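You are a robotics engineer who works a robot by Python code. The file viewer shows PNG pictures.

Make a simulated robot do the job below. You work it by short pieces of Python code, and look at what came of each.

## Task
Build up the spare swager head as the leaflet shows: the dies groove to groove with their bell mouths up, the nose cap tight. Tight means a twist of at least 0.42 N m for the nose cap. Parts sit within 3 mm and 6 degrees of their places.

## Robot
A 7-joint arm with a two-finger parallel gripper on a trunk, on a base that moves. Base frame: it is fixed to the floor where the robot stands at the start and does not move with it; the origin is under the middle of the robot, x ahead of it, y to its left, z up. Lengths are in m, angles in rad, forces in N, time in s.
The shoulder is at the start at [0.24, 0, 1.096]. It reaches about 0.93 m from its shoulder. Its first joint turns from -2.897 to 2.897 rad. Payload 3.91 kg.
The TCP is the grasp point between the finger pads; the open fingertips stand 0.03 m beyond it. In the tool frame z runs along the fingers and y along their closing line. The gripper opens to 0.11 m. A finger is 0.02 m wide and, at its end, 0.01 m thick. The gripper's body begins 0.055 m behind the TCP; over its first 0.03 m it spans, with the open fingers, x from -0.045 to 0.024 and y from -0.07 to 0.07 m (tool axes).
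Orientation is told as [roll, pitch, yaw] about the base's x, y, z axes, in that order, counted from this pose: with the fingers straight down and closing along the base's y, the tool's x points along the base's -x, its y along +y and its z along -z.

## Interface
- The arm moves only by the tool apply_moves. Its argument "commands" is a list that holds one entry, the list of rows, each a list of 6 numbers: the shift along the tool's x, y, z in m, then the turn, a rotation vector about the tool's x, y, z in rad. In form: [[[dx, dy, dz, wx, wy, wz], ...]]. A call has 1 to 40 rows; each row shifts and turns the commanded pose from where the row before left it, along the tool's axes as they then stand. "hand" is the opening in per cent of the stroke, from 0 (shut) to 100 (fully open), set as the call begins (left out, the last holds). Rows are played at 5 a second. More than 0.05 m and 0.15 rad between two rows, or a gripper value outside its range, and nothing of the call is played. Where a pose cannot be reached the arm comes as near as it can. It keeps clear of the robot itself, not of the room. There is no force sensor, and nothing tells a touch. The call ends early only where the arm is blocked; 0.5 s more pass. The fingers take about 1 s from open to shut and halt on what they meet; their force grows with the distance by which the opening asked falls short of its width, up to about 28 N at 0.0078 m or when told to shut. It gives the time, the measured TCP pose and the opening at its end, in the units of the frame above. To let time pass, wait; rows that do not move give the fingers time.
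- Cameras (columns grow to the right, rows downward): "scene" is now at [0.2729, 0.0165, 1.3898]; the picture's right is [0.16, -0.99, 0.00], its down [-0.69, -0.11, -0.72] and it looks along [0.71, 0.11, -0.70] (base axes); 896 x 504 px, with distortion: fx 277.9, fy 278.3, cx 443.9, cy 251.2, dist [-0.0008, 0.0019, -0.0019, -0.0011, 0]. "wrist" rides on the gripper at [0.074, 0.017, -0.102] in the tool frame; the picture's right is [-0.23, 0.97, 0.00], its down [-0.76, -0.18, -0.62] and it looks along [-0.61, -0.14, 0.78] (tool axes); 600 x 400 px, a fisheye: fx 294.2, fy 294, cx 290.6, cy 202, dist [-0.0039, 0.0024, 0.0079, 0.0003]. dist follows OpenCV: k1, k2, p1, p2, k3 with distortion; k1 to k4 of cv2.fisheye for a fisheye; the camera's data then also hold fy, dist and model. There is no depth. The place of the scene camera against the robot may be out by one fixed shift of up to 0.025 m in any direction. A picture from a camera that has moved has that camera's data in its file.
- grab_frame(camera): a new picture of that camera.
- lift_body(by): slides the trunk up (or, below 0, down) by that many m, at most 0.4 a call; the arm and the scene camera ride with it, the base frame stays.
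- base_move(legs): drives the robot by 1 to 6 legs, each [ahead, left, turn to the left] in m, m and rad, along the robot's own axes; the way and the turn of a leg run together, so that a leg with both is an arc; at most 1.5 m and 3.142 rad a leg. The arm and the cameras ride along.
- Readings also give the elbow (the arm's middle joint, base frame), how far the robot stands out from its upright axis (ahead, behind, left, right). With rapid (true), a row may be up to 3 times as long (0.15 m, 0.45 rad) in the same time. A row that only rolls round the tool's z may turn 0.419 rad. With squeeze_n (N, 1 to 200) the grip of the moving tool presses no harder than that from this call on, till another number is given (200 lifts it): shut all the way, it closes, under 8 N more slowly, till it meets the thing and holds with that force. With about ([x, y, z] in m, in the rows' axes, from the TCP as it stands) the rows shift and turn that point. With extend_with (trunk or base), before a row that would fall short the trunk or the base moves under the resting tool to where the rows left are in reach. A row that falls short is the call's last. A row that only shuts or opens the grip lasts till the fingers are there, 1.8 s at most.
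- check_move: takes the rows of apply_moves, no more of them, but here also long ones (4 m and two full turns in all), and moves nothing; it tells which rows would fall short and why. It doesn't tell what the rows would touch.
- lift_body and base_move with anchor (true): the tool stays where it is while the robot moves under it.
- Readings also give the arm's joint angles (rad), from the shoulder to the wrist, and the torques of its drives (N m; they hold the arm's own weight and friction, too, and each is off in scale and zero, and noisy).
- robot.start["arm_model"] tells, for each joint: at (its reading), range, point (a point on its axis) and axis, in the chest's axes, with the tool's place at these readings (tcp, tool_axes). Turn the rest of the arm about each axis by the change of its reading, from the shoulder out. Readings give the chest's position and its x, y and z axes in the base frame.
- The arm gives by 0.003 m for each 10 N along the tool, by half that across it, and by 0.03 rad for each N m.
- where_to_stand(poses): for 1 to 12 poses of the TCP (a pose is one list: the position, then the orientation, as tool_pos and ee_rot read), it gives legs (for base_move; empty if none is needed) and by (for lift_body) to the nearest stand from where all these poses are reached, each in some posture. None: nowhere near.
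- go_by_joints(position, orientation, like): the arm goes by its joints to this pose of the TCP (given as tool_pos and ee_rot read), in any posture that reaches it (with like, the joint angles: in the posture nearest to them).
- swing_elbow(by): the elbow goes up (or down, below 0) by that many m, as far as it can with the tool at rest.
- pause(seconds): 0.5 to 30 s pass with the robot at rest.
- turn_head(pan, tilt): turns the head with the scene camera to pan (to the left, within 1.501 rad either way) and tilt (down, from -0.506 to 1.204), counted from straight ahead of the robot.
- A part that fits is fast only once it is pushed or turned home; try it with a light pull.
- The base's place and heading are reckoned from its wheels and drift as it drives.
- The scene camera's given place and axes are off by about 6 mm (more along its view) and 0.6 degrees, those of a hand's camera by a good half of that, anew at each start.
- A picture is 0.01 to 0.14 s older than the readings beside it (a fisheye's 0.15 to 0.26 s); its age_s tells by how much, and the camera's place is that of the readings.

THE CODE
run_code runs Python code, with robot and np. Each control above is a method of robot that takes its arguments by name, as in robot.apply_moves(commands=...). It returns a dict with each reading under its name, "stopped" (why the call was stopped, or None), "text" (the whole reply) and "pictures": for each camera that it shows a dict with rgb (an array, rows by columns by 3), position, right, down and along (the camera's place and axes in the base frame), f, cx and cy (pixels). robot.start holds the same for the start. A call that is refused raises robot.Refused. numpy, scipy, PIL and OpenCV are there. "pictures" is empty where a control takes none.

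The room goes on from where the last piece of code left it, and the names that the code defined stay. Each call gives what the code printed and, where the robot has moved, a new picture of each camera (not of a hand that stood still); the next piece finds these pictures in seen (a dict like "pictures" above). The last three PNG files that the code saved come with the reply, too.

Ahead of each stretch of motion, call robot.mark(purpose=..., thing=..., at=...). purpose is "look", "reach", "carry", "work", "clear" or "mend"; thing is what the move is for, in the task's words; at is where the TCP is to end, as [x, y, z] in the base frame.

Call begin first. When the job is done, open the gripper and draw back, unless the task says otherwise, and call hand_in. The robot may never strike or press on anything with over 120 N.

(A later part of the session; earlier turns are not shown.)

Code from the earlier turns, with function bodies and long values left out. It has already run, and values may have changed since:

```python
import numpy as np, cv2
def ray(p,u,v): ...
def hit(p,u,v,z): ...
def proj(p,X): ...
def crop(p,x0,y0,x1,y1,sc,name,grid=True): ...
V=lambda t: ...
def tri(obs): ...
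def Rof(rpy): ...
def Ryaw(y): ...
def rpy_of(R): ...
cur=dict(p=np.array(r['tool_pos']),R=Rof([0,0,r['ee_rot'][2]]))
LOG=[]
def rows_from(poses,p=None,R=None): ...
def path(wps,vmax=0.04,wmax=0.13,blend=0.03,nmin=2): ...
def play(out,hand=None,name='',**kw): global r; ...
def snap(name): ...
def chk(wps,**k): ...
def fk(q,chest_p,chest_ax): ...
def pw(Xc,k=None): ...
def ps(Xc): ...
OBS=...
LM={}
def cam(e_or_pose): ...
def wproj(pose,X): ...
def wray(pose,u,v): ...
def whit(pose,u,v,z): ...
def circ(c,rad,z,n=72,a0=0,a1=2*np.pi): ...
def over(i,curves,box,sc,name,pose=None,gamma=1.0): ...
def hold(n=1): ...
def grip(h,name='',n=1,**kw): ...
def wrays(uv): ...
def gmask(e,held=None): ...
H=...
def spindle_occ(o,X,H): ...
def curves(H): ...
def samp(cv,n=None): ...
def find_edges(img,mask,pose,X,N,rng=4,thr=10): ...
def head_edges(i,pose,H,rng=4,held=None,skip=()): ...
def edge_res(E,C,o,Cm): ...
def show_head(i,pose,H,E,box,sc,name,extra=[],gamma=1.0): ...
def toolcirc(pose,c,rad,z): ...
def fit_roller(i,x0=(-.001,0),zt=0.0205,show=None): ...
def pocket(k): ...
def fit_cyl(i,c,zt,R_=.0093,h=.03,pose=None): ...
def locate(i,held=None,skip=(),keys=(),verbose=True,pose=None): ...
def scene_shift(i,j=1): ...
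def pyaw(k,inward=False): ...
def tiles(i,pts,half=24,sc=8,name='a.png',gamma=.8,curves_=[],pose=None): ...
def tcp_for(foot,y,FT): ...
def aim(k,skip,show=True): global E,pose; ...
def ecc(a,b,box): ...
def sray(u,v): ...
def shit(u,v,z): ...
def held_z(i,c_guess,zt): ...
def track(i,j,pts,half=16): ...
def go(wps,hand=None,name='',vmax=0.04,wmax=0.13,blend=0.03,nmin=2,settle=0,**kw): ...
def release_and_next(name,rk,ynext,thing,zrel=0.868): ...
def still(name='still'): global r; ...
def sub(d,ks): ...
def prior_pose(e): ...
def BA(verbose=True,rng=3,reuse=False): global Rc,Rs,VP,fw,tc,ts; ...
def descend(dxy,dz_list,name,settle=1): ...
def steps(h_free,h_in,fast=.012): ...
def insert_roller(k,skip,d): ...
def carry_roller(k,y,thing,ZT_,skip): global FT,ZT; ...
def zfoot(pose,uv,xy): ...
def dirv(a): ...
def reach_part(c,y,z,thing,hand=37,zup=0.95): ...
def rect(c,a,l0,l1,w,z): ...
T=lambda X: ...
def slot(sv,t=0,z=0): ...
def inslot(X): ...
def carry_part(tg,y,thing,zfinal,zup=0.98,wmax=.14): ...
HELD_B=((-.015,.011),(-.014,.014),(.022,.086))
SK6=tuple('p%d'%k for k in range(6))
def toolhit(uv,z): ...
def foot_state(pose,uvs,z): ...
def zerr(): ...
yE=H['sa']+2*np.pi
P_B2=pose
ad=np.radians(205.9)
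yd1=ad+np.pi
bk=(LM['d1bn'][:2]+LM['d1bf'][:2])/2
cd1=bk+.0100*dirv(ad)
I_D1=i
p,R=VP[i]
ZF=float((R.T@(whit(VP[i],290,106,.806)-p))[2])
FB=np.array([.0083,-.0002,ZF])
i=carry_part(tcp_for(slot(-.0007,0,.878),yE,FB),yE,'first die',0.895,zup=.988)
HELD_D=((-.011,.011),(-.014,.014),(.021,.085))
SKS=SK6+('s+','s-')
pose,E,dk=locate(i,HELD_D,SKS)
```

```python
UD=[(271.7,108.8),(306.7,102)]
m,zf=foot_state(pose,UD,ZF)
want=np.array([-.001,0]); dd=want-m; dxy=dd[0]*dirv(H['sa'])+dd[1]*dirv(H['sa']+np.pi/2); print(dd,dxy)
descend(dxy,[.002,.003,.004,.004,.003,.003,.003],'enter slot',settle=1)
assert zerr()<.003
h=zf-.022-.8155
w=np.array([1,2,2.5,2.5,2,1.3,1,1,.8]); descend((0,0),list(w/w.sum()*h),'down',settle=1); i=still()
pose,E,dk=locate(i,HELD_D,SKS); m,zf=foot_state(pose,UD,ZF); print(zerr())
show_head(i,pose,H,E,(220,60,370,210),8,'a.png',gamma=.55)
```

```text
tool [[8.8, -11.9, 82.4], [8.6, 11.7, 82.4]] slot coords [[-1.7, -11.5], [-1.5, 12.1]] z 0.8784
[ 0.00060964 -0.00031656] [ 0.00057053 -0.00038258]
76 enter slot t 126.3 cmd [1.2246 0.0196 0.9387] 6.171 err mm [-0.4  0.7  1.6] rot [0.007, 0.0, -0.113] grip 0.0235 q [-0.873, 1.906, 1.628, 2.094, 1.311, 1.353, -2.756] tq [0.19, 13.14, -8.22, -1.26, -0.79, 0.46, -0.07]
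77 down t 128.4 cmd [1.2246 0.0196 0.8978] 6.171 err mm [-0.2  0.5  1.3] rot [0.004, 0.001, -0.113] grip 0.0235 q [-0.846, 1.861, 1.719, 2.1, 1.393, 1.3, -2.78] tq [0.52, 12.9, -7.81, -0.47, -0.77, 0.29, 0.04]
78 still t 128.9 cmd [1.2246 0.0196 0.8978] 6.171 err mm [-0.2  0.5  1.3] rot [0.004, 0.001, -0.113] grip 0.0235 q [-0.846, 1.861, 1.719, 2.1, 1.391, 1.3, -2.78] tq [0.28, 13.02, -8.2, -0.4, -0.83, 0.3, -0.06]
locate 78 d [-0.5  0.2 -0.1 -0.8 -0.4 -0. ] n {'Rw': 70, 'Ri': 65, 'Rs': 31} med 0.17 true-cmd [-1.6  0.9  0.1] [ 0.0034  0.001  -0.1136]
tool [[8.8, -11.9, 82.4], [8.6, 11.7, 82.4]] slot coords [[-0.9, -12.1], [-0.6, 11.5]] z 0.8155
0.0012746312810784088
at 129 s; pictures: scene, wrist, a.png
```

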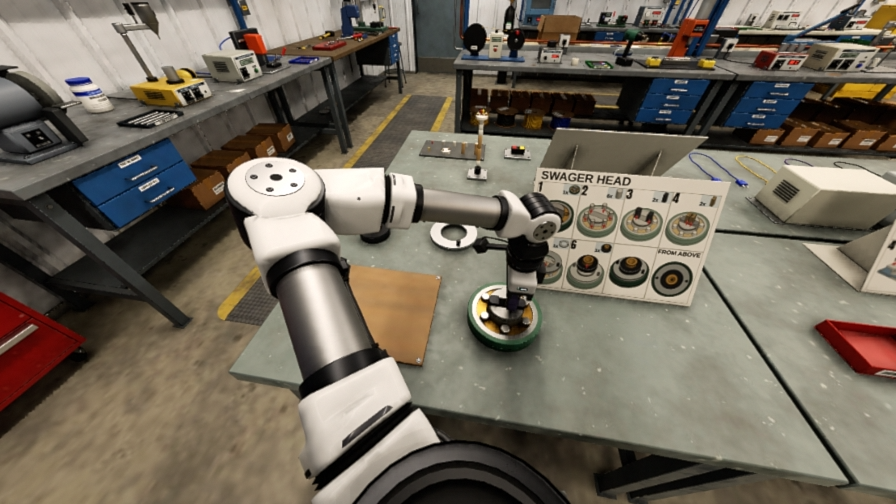

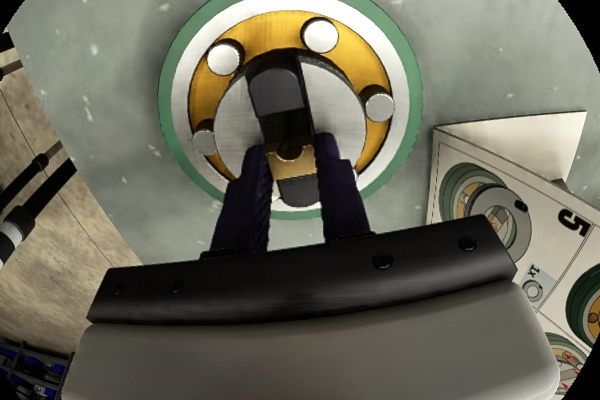

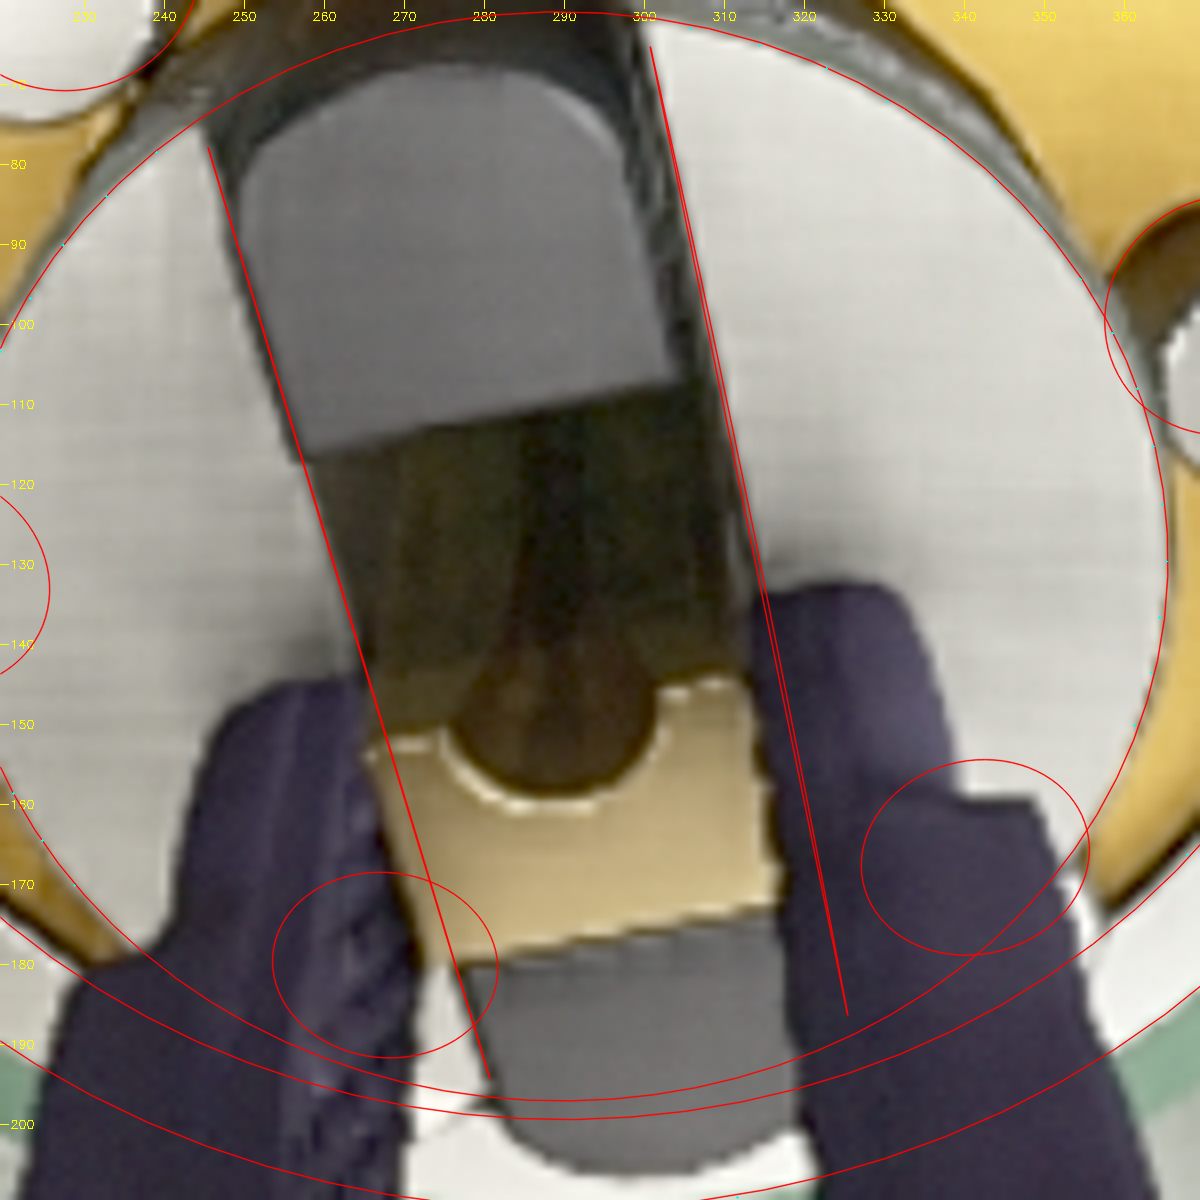

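```python
descend(.0016*dirv(H['sa'])+.0008*dirv(H['sa']+np.pi/2),[.0007,.0008,.001,.001],'floor',settle=2)
robot.mark(purpose="clear", thing="first die", at=[float(cur['p'][0]),float(cur['p'][1]),0.955])
grip(37,'open d1'); i=len(LOG)-1
pose,E,dk=locate(i,HELD_D,SKS); P_D1=pose
show_head(i,pose,H,E,(220,60,370,215),8,'a.png',gamma=.55)
```

```text
79 floor t 130.2 cmd [1.2263 0.0203 0.8943] 6.171 err mm [-0.7  0.6  1.7] rot [-0.001, 0.001, -0.113] grip 0.0235 q [-0.841, 1.855, 1.726, 2.094, 1.393, 1.299, -2.779] tq [-0.03, 14.08, -8.59, -1.52, -0.18, -0.05, -0.04]
80 open d1 t 131.0 cmd [1.2263 0.0203 0.8943] 6.171 err mm [-0.6  0.6  1.7] rot [-0.001, 0.001, -0.113] grip 0.0407 q [-0.841, 1.855, 1.726, 2.094, 1.393, 1.299, -2.779] tq [-0.21, 13.83, -7.86, -1.32, -0.01, 0.09, -0.02]
locate 80 d [ 0.  -0.3 -0.9 -0.7 -0.7  0. ] n {'Rw': 68, 'Ri': 61, 'Rs': 30} med 0.15 true-cmd [-2.4  0.6  0.5] [-0.0017  0.0002 -0.1125]
at 131 s; pictures: scene, wrist, a.png
```

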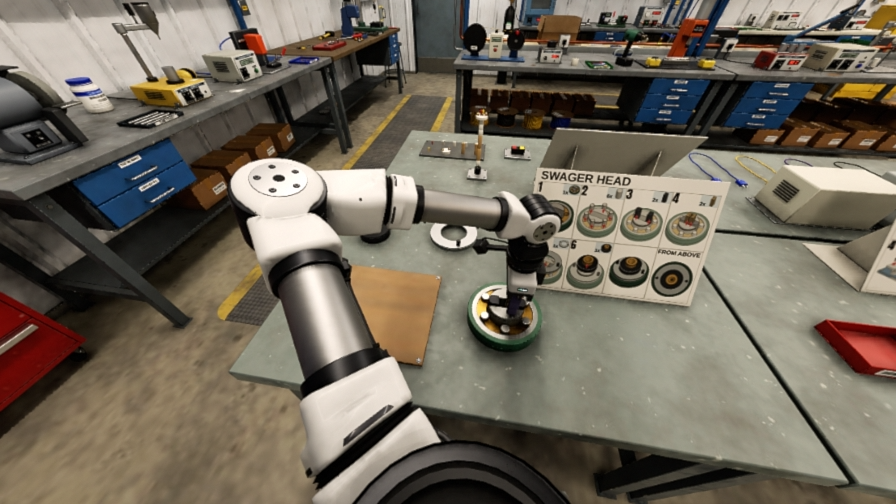

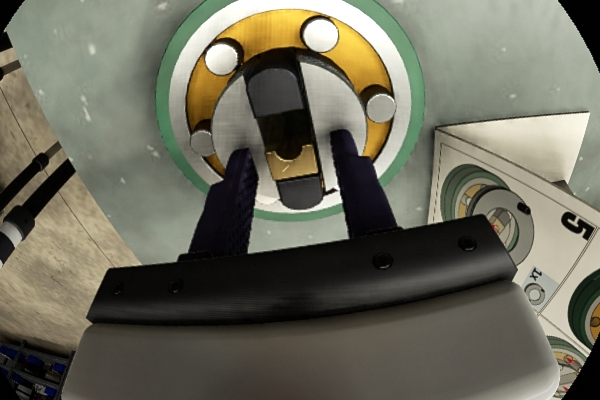

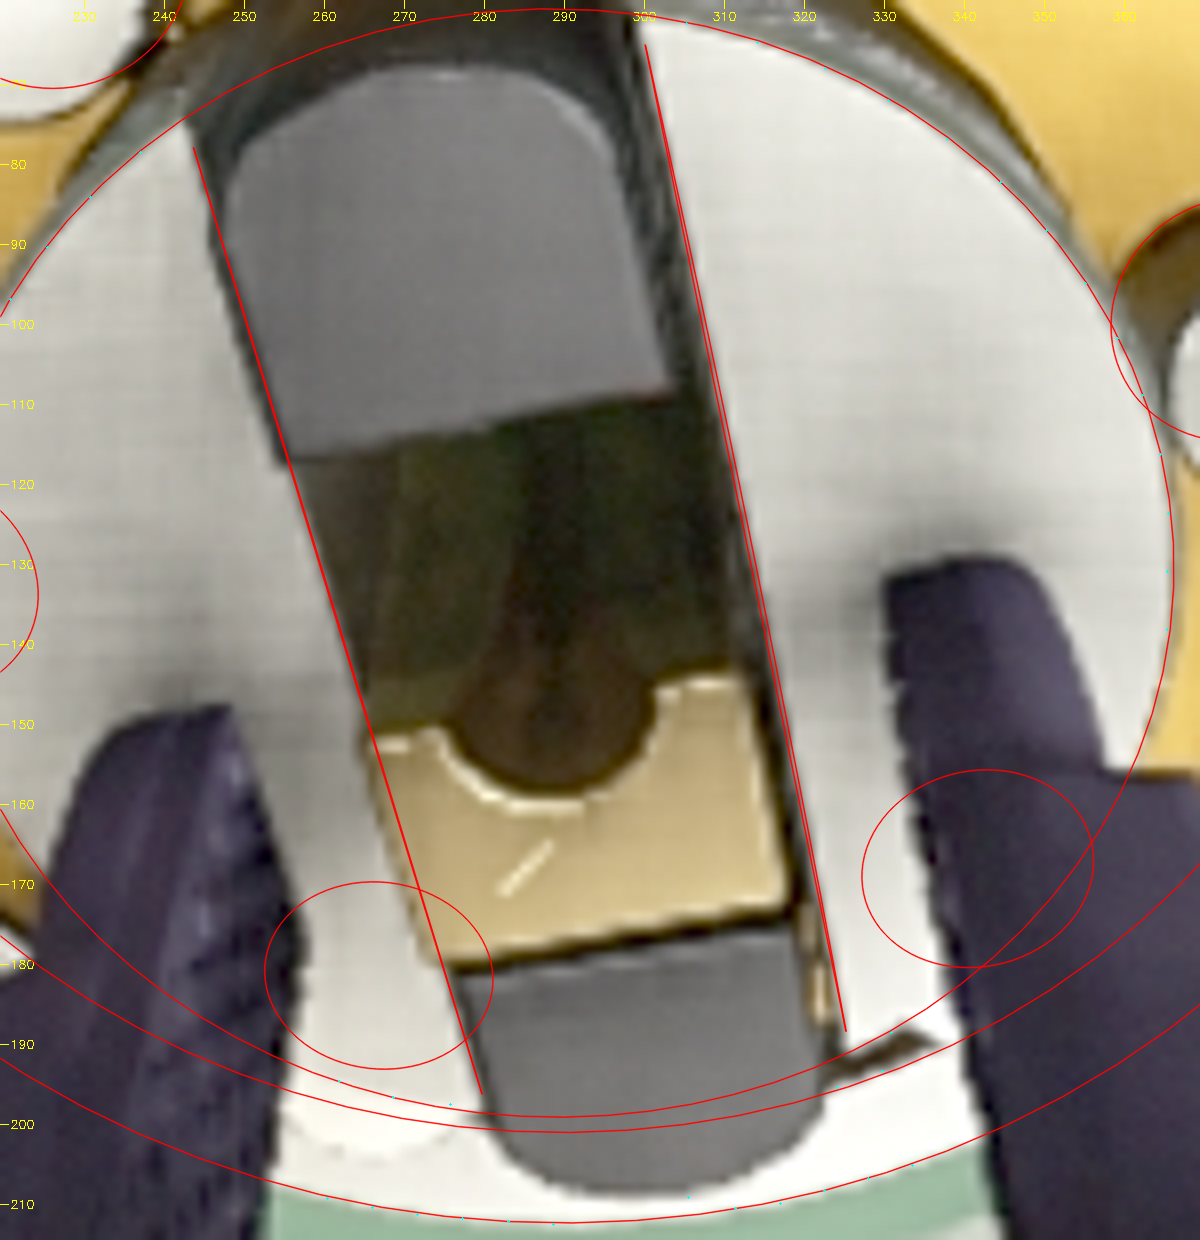

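```python
S_=lambda pose,uv,z=.8712:(inslot(whit(pose,*uv,z))*1e3).round(1).tolist()
print('b1',[S_(P_D1,uv) for uv in [(254,117.7),(304.5,108)]],'die face',[S_(P_D1,uv) for uv in [(264.7,152.5),(312.5,143.7)]],'die back',[S_(P_D1,uv) for uv in [(273.3,180.5),(318.3,172.3)]],'b2',[S_(P_D1,uv) for uv in [(276.5,182.5),(318.5,174.7),(303,209)]])
b0,b1_=np.array([0.8135,-0.0572]),np.array([0.8190,-0.0338]); v=b1_-b0; ad2=np.arctan2(v[1],v[0])-np.pi/2; cd2=(b0+b1_)/2+.0085*dirv(ad2); yd2=ad2+2*np.pi; print(np.degrees(ad2))
CO=np.array([-.0006,0.0015,.0003])
i=reach_part(cd2,yd2,0.8890,'second die',zup=.958)
over(i,[rect(cd2,ad2,-.0085,.0085,.0238,.8657),rect(cd2,ad2,-.0085,.0085,.0238,.806)],(220,70,370,210),8,'a.png',gamma=.7,pose=prior_pose(LOG[i]))
```

```text
b1 [[-18.4, -12.1], [-18.0, 11.5]] die face [[0.7, -12.1], [0.9, 11.7]] die back [[17.9, -12.1], [17.8, 11.7]] b2 [[19.5, -10.8], [19.3, 11.6], [40.4, -0.7]]
-13.22687156396523
81 at second die t 134.4 cmd [ 0.8251 -0.0489  0.8887] 6.052 err mm [-2.4  0.6  0.3] rot [0.002, -0.002, -0.23] grip 0.0407 q [-1.829, 1.721, 1.67, 2.053, 1.48, 1.408, -1.665] tq [0.25, 14.72, -8.47, -0.11, 0.03, -0.02, -0.07]
82 still t 134.9 cmd [ 0.8251 -0.0489  0.8887] 6.052 err mm [-2.2  0.7  0.4] rot [0.002, -0.002, -0.23] grip 0.0407 q [-1.827, 1.723, 1.67, 2.054, 1.482, 1.408, -1.667] tq [-0.53, 14.21, -8.61, -0.53, -0.03, 0.02, -0.05]
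at 135 s; pictures: scene, wrist, a.png
```

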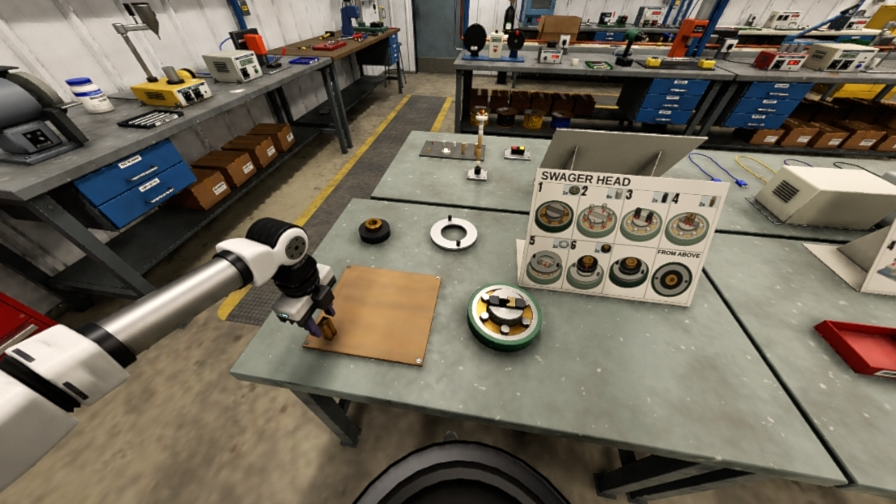

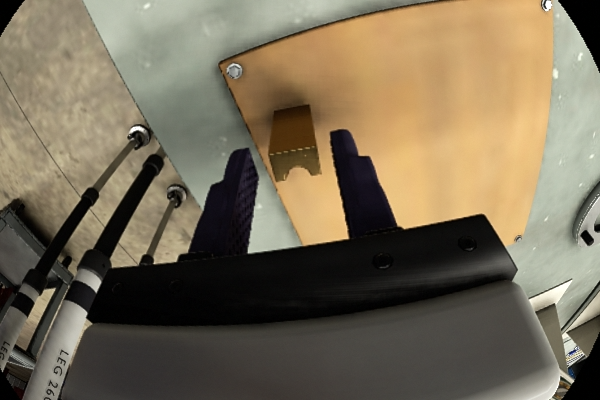

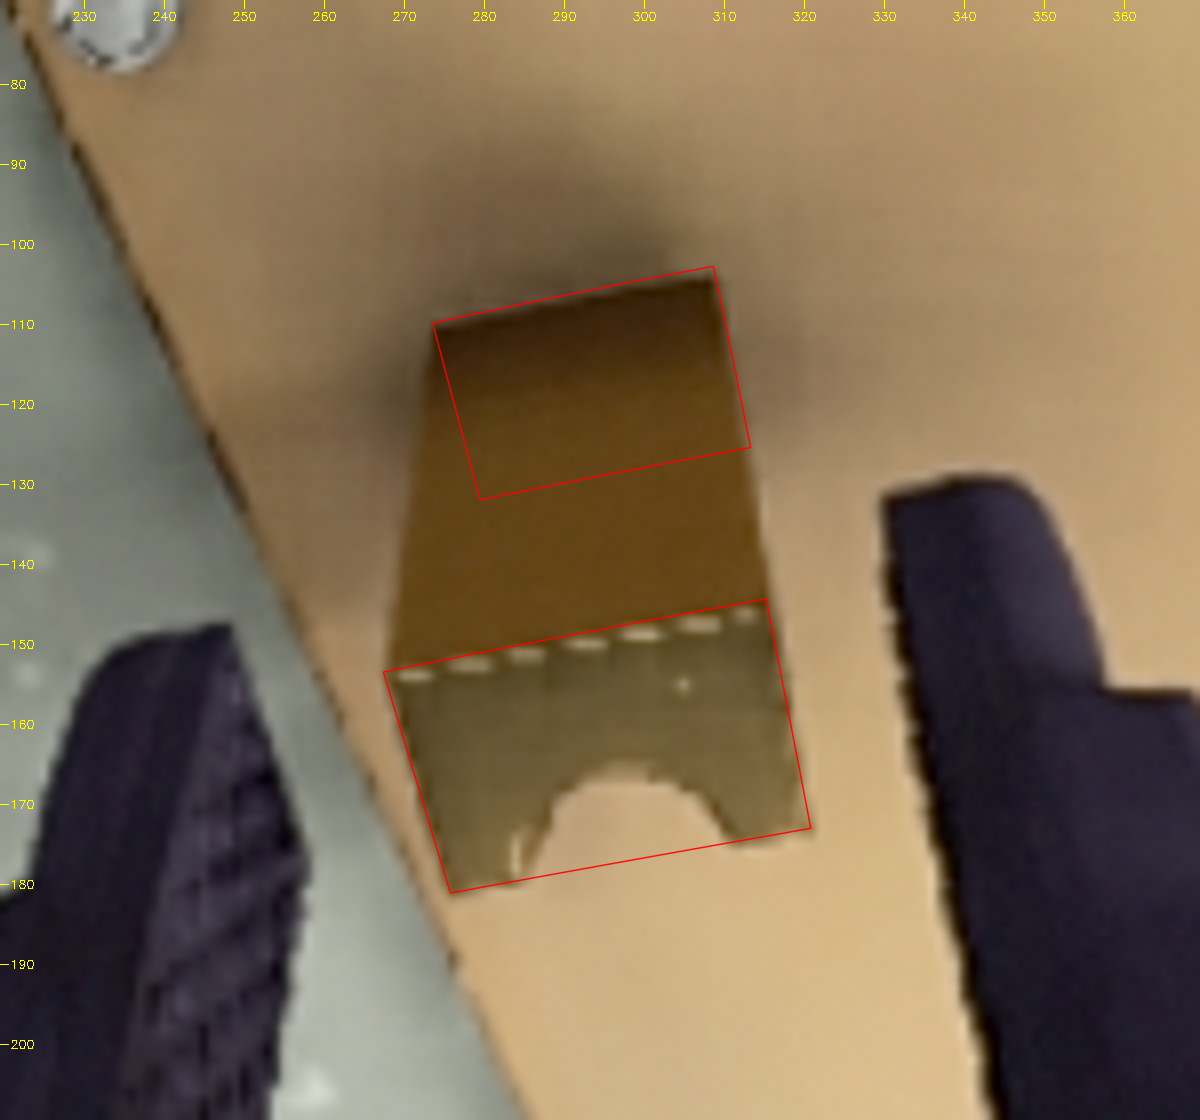

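```python
I_D2=i
OBS[i]=dict(nl=(234.5,71),d2ff=(320.7,174.3),fr=(518,239)); BA(False,2); p,R=VP[i]
print('true-cmd',(p-LOG[i]['p'])*1e3,[T(whit(VP[i],*uv,.8655)) for uv in [(267.3,154),(315.3,145.5),(275.7,181.5),(320.8,174.3)]],'foot',T(whit(VP[i],273.3,110,.806)),T(whit(VP[i],309,103.7,.806)))
ZF=float((R.T@(whit(VP[i],290,106,.806)-p))[2])
go([(cur['p']+cur['R']@np.array([-.0003,.0011,0]),cur['yaw']+.012)],name='centre',settle=2)
grip(0,'grip d2')
FB=np.array([.0078,0,ZF]); CO=np.array([-.0018,0.0012,0])
i=carry_part(tcp_for(slot(-.0172,0,.878),yE,FB),yE,'second die',0.903,zup=.99)
pose,E,dk=locate(i,HELD_D,SKS)
show_head(i,pose,H,E,(235,60,345,190),10,'a.png',gamma=.55)
```

```text
true-cmd [-2.16135928  0.68492923 -0.01145641] [array([  7.4, -10.9,  23.2]), array([ 7. , 13. , 23.2]), array([ -9.6, -10.9,  23.2]), array([-10.1,  12.9,  23.2])] foot [  7.7 -11.1  82.7] [ 7.  12.9 82.7]
83 centre t 136.0 cmd [ 0.8257 -0.0479  0.8887] 6.064 err mm [-0.5  2.1 -0.8] rot [0.003, -0.002, -0.223] grip 0.0407 q [-1.826, 1.716, 1.665, 2.053, 1.484, 1.417, -1.679] tq [-0.5, 14.67, -8.32, -0.53, -0.06, 0.06, 0.02]
84 grip d2 t 137.0 cmd [ 0.8257 -0.0479  0.8887] 6.064 err mm [-1.3  2.2  1. ] rot [0.003, -0.002, -0.223] grip 0.0237 q [-1.822, 1.716, 1.665, 2.051, 1.484, 1.417, -1.679] tq [0.08, 14.07, -8.31, -0.3, 0.05, -0.07, -0.04]
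85 above slot t 140.5 cmd [1.2076 0.0217 0.9607] 6.171 err mm [-1.1 -1.3 -1.2] rot [-0.003, 0.003, -0.119] grip 0.0237 q [-0.923, 1.909, 1.576, 2.089, 1.274, 1.403, -2.705] tq [-0.83, 13.3, -8.85, -2.03, -0.09, -0.01, -0.07]
86 still t 141.0 cmd [1.2076 0.0217 0.9607] 6.171 err mm [-1.2 -1.5 -0.9] rot [-0.005, 0.003, -0.119] grip 0.0237 q [-0.925, 1.909, 1.576, 2.089, 1.274, 1.403, -2.705] tq [-0.6, 13.87, -9.1, -2.27, -0.06, 0.02, -0.06]
locate 86 d [-0.1  0.8 -0.3  0.3 -0.7  0. ] n {'Rw': 81, 'Ri': 63, 'Rs': 32} med 0.13 true-cmd [-1.6  0.1 -1.4] [-0.0032  0.0015 -0.1182]
at 141 s; pictures: scene, wrist, a.png
```

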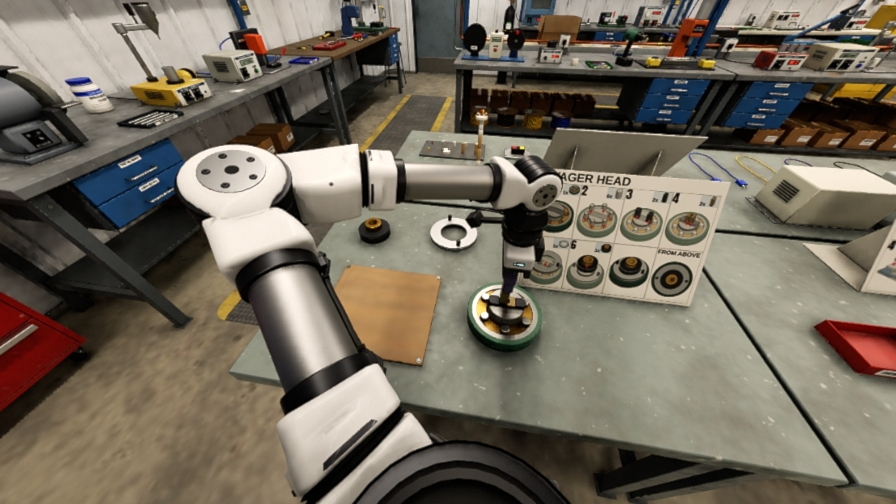

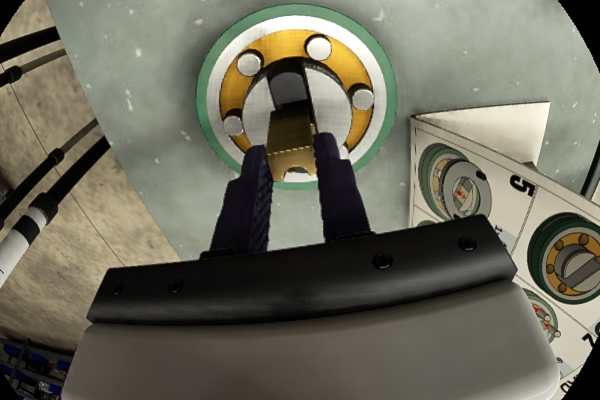

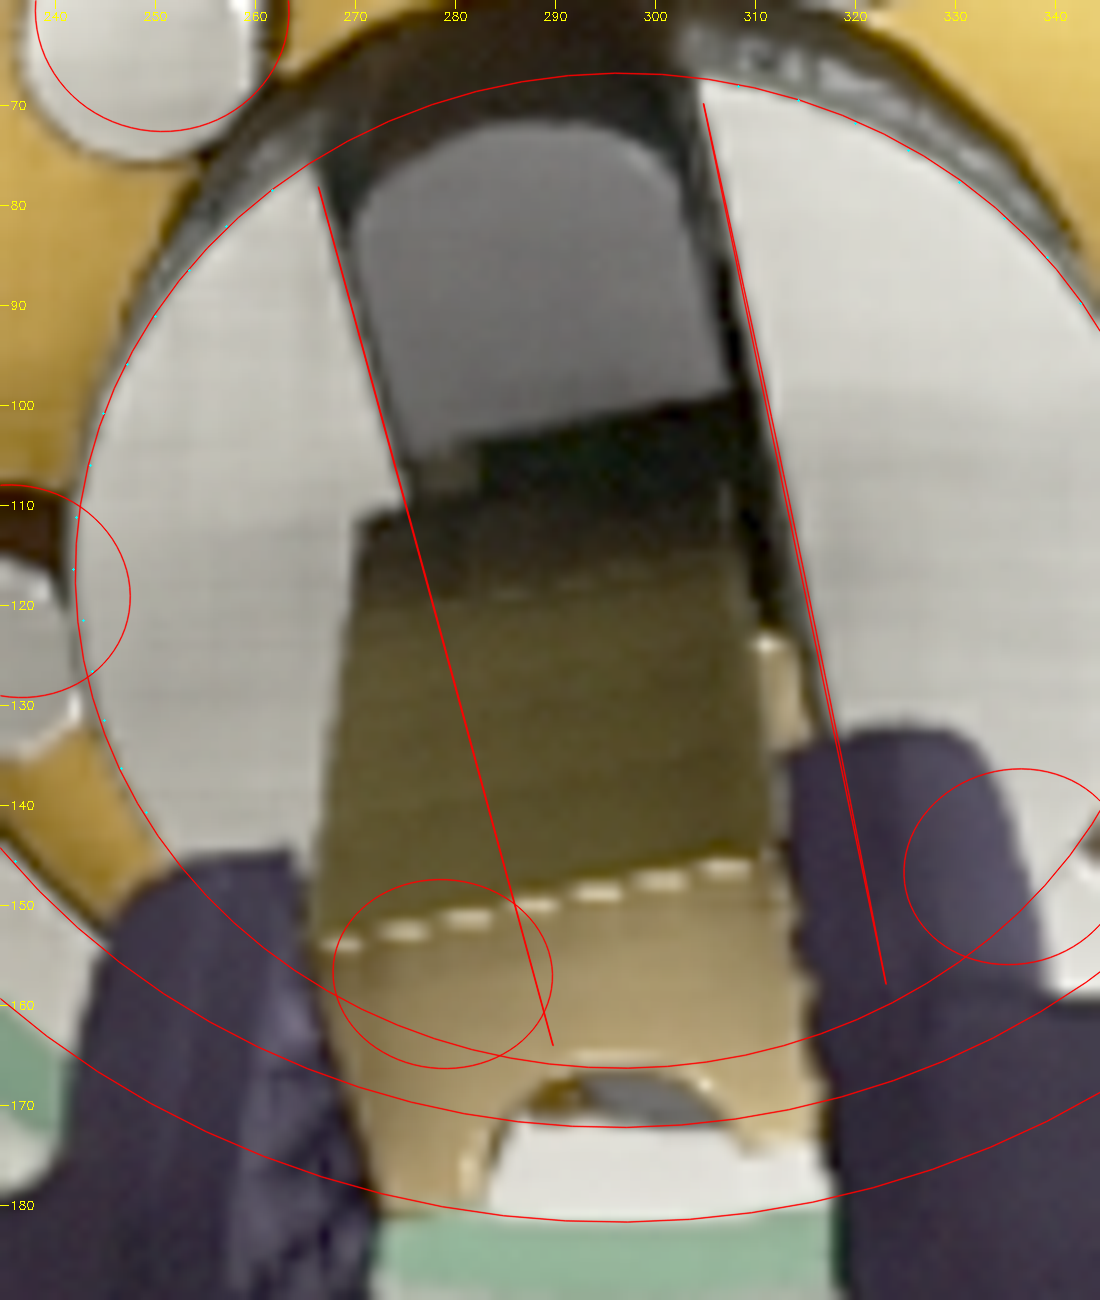

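```python
UD=[(270.2,111.4),(305.8,104.7)]
print('b1',[S_(pose,uv) for uv in [(275.3,105.3),(308,98.5)]],'d1',S_(pose,(312.5,123)))
m,zf=foot_state(pose,UD,ZF); foot_state(pose,[(264.7,154.3),(312,145.5)],ZF-.0595)
want=np.array([-.0172,0.0001]); dd=want-m; dxy=dd[0]*dirv(H['sa'])+dd[1]*dirv(H['sa']+np.pi/2); print(dd,dxy)
descend(dxy,[.0005,.0008,.001,.0015,.002,.002,.002],'enter gap',settle=1); i=still()
pose,E,dk=locate(i,HELD_D,SKS); m,zf=foot_state(pose,UD,ZF); print(zerr())
show_head(i,pose,H,E,(235,60,345,190),10,'a.png',gamma=.55)
```

```text
b1 [[-18.0, -11.1], [-18.0, 11.6]] d1 [0.6, 11.1]
tool [[7.1, -13.4, 82.7], [6.8, 10.7, 82.7]] slot coords [[-16.4, -14.7], [-15.9, 9.4]] z 0.8766
tool [[7.5, -12.2, 23.2], [7.3, 11.4, 23.2]] slot coords [[-16.6, -13.3], [-16.3, 10.3]] z 0.9361
[-0.00107157  0.00273795] [-0.00075985  0.00284029]
87 enter gap t 142.7 cmd [1.2068 0.0245 0.9509] 6.171 err mm [-2.3  0.9  0. ] rot [-0.005, 0.001, -0.119] grip 0.0237 q [-0.92, 1.899, 1.597, 2.082, 1.292, 1.393, -2.7] tq [0.27, 14.24, -8.34, -2.5, 0.04, 0.2, -0.06]
88 still t 143.2 cmd [1.2068 0.0245 0.9509] 6.171 err mm [-2.3  0.8  0.3] rot [-0.005, 0.001, -0.119] grip 0.0237 q [-0.92, 1.899, 1.597, 2.082, 1.292, 1.393, -2.7] tq [-0.38, 14.36, -8.98, -1.76, 0.0, 0.18, 0.03]
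locate 88 d [ 0.8 -0.2 -0.8 -0.1 -0.4  0. ] n {'Rw': 87, 'Ri': 63, 'Rs': 29} med 0.14 true-cmd [-1.7  0.7 -0.7] [-0.0033  0.0018 -0.1185]
tool [[7.1, -13.4, 82.7], [6.8, 10.7, 82.7]] slot coords [[-17.7, -11.3], [-17.2, 12.8]] z 0.8675
0.0003108249741189395
at 143 s; pictures: scene, wrist, a.png
```

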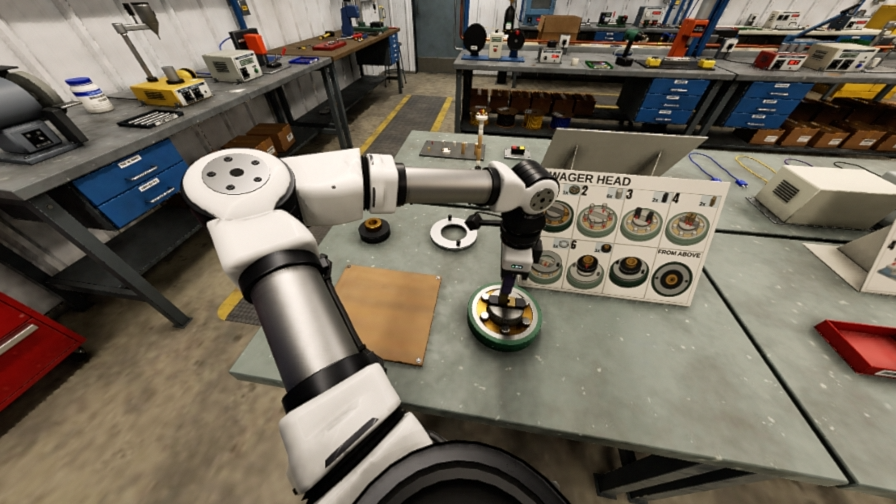

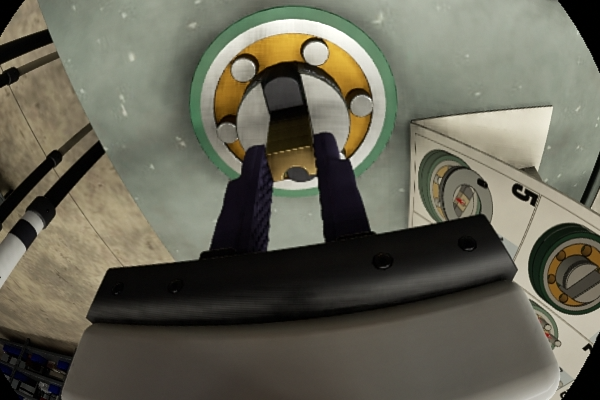

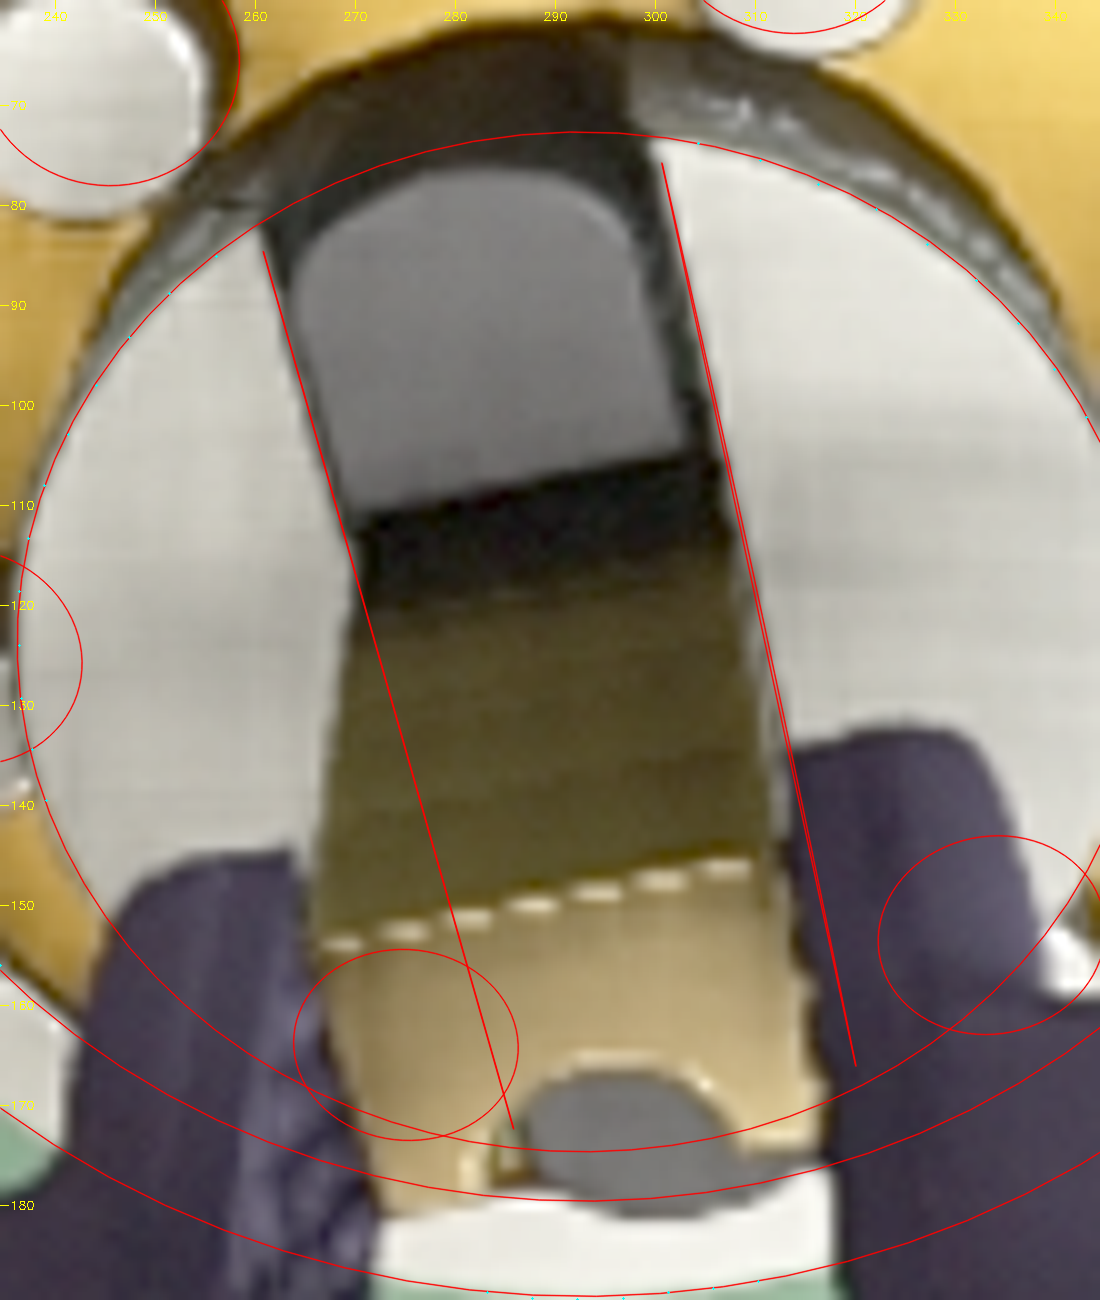

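```python
tv=dirv(H['sa']+np.pi/2); sv=dirv(H['sa'])
descend(.0002*sv-.0007*tv,[.001,.002,.0025,.0025,.0025],'enter slot',settle=1)
assert zerr()<.003
h=cur['p'][2]-0.9045
w=np.array([1,2,2.5,2.5,2,1.3,1,.8]); descend(-.0004*tv,list(w/w.sum()*h),'down',settle=1); i=still()
pose,E,dk=locate(i,HELD_D,SKS); m,zf=foot_state(pose,UD,ZF); foot_state(pose,[(264.7,154.3),(312,145.5)],ZF-.0595); print(zerr())
show_head(i,pose,H,E,(235,80,345,215),9,'a.png',gamma=.55)
```

```text
89 enter slot t 144.5 cmd [1.2069 0.0238 0.9404] 6.171 err mm [-1.7  0.8  0.3] rot [-0.005, 0.001, -0.119] grip 0.0237 q [-0.916, 1.888, 1.618, 2.091, 1.311, 1.377, -2.707] tq [-0.37, 13.55, -8.1, -1.93, 0.17, 0.15, -0.07]
90 down t 146.5 cmd [1.2069 0.0234 0.9045] 6.171 err mm [-1.  -1.   0.3] rot [-0.005, 0.003, -0.119] grip 0.0237 q [-0.899, 1.85, 1.696, 2.101, 1.384, 1.326, -2.728] tq [-0.37, 13.89, -8.76, -1.51, 0.06, 0.02, -0.03]
91 still t 147.0 cmd [1.2069 0.0234 0.9045] 6.171 err mm [-1.  -1.   0.3] rot [-0.005, 0.003, -0.119] grip 0.0237 q [-0.899, 1.85, 1.696, 2.101, 1.384, 1.326, -2.728] tq [-0.11, 14.64, -8.99, -1.52, 0.04, 0.07, -0.03]
locate 91 d [-0.4  0.5 -0.6  0.4  0.3  0. ] n {'Rw': 85, 'Ri': 63, 'Rs': 25} med 0.15 true-cmd [-2.1  0.4 -0.7] [-0.0035  0.0022 -0.1191]
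tool [[7.1, -13.4, 82.7], [6.8, 10.7, 82.7]] slot coords [[-17.9, -12.8], [-17.4, 11.3]] z 0.8212
tool [[7.5, -12.2, 23.2], [7.3, 11.4, 23.2]] slot coords [[-18.1, -11.4], [-17.8, 12.2]] z 0.8807
0.00029999999999996696
at 147 s; pictures: scene, wrist, a.png
```

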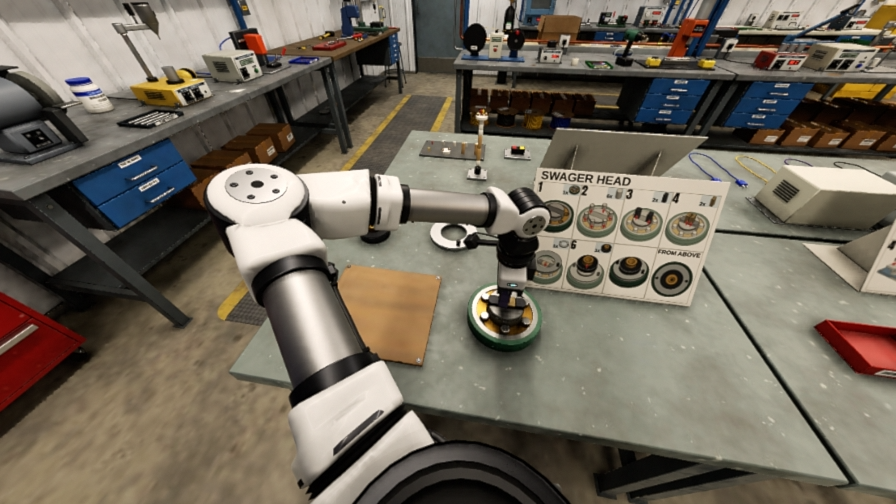

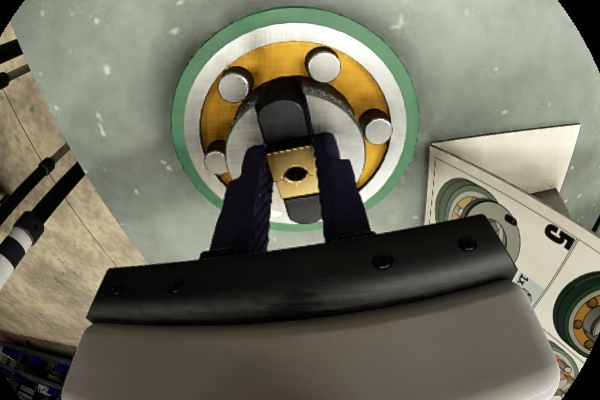

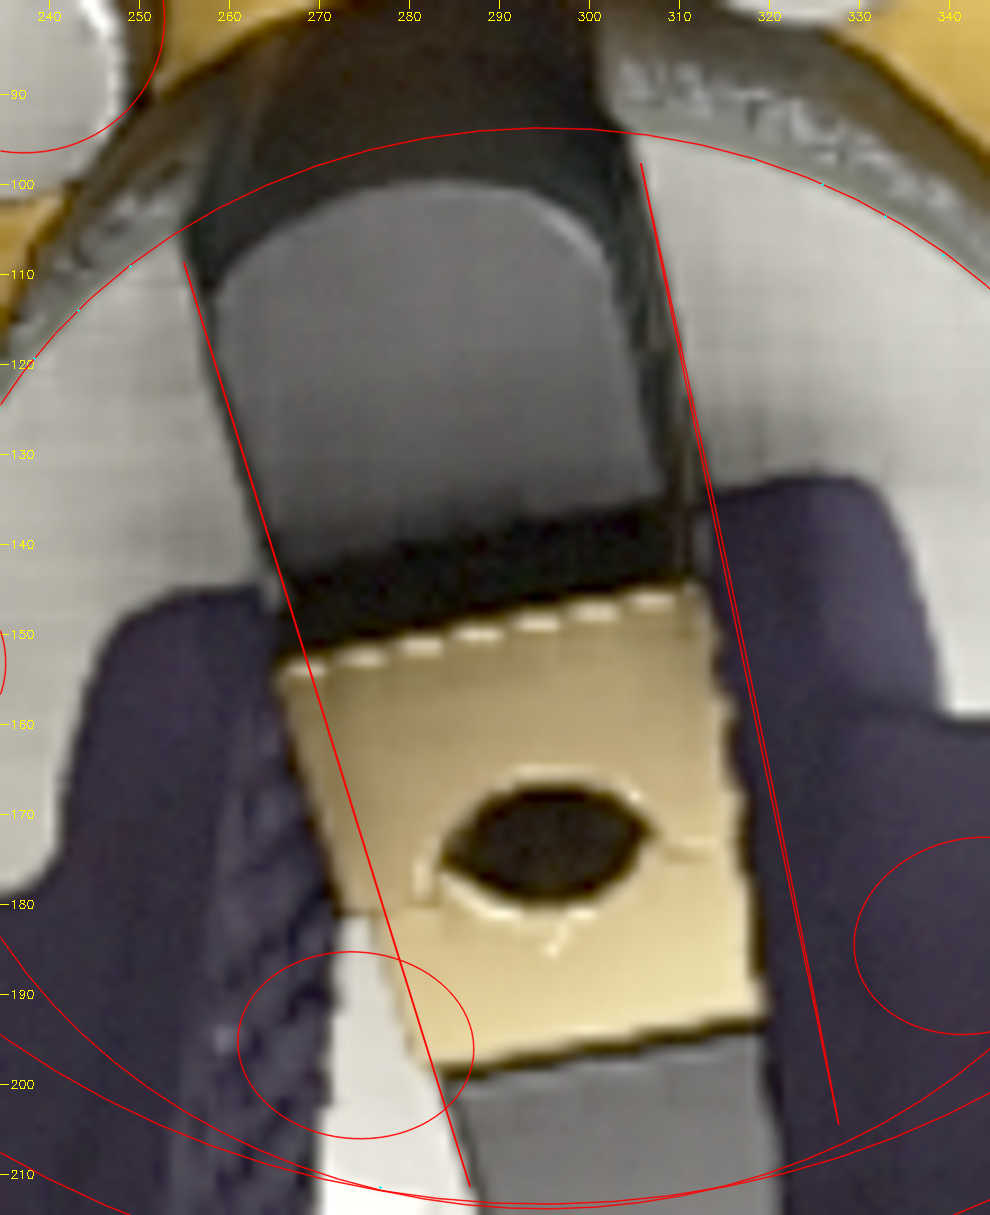

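```python
descend(.0012*sv,[.0004,.0004],'close up',settle=2)
robot.mark(purpose="clear", thing="second die", at=[float(cur['p'][0]),float(cur['p'][1]),0.96])
grip(40,'open d2'); i=still()
pose,E,dk=locate(i,HELD_D,SKS); P_D2=pose
show_head(i,pose,H,E,(235,80,345,235),8,'a.png',gamma=.55)
```

```text
92 close up t 147.9 cmd [1.2081 0.0233 0.9037] 6.171 err mm [-3.2 -1.1  0.3] rot [-0.005, 0.003, -0.119] grip 0.0237 q [-0.895, 1.85, 1.698, 2.1, 1.386, 1.326, -2.731] tq [-0.02, 13.88, -8.73, -1.92, 0.18, -0.06, -0.02]
93 open d2 t 148.7 cmd [1.2081 0.0233 0.9037] 6.171 err mm [-3.1 -1.   0.3] rot [-0.005, 0.003, -0.119] grip 0.0435 q [-0.894, 1.85, 1.698, 2.1, 1.386, 1.326, -2.731] tq [-0.17, 13.9, -7.88, -1.26, -0.05, 0.06, 0.03]
94 still t 149.2 cmd [1.2081 0.0233 0.9037] 6.171 err mm [-3.1 -1.1  0.3] rot [-0.005, 0.003, -0.119] grip 0.0435 q [-0.894, 1.85, 1.698, 2.1, 1.386, 1.326, -2.731] tq [-0.02, 13.57, -7.88, -1.5, -0.05, 0.06, 0.0]
locate 94 d [ 0.2  0.4 -0.9 -0.2  0.4  0. ] n {'Rw': 84, 'Ri': 55, 'Rs': 19} med 0.14 true-cmd [-2.5  0.4 -0.5] [-0.0038  0.0028 -0.1194]
at 149 s; pictures: scene, wrist, a.png
```

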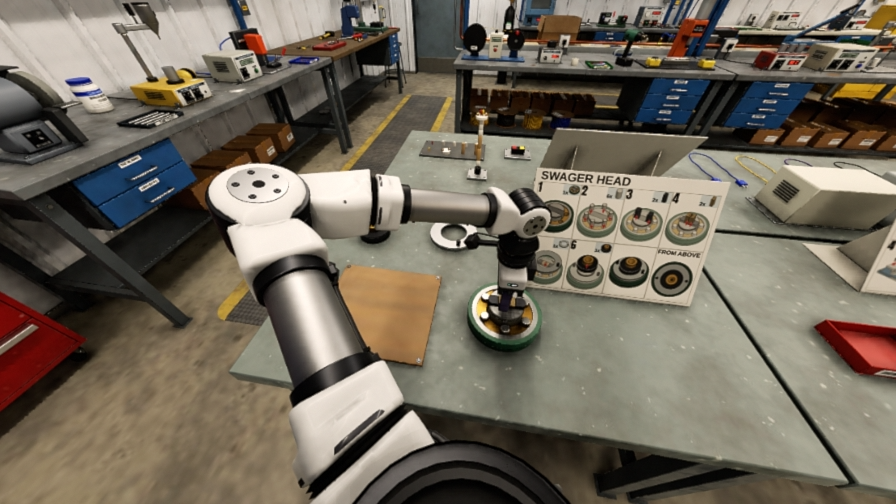

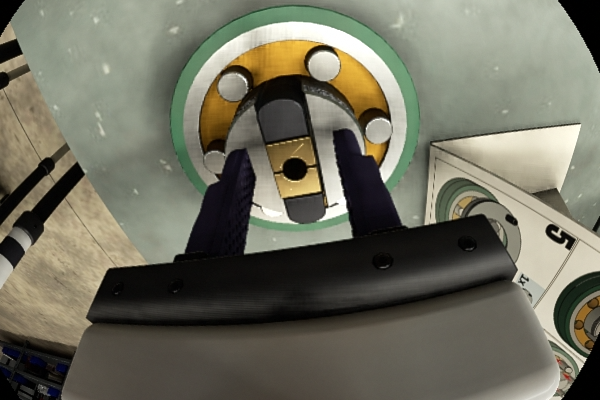

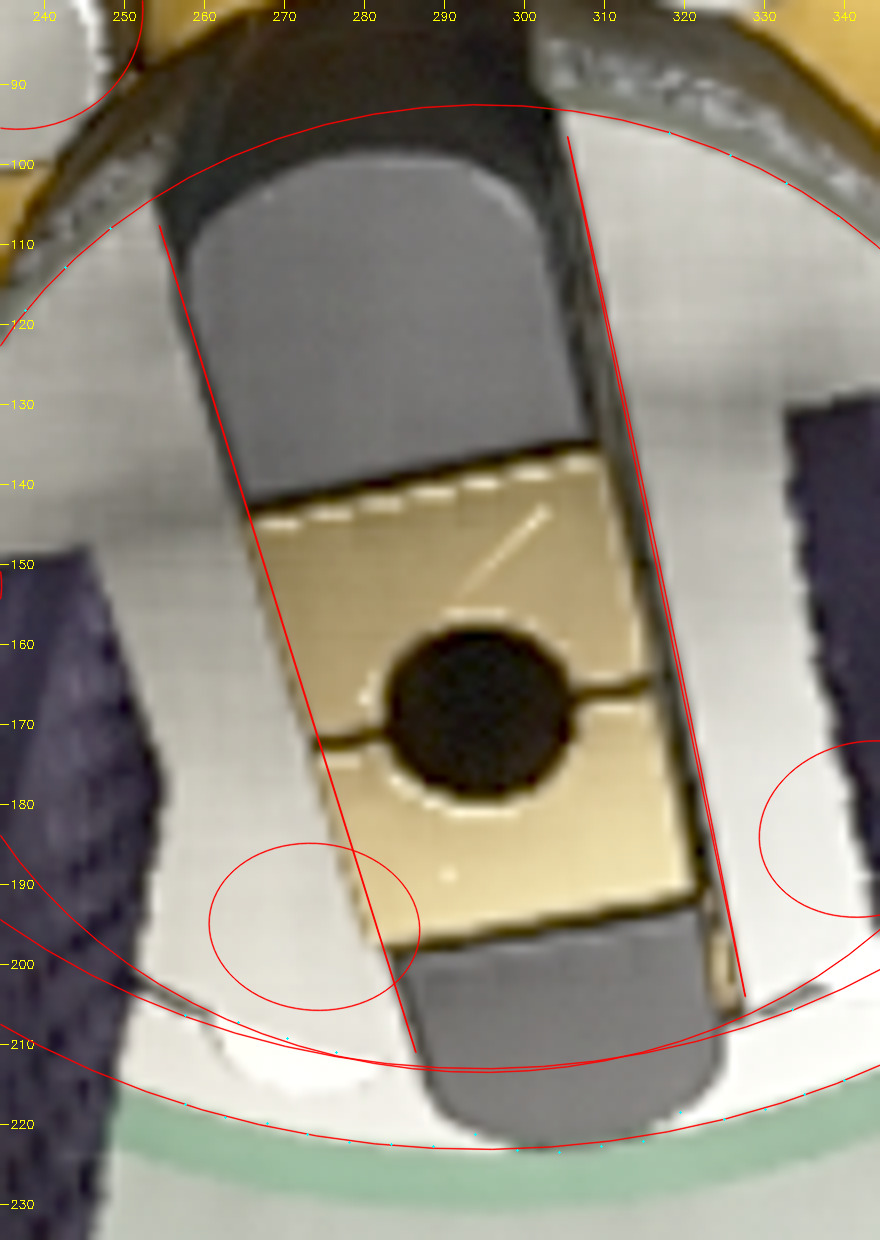

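```python
print([S_(P_D2,uv) for uv in [(265,142),(309,134),(266,144.5),(310,136.5),(273.5,171.5),(316,164.3),(274,173.5),(316.5,166)]])
over(54,[],(60,180,170,275),11,'a.png',gamma=.8)
over(24,[],(0,150,110,265),10,'b.png',gamma=.8)
crop(LOG[1]['s'],420,205,490,260,14,'c.png')
```

```text
[[-19.6, -11.4], [-19.1, 11.5], [-18.1, -11.2], [-17.7, 11.7], [-1.1, -11.7], [-0.6, 11.8], [0.2, -11.8], [0.5, 11.8]]
at 149 s; pictures: a.png, b.png, c.png
```

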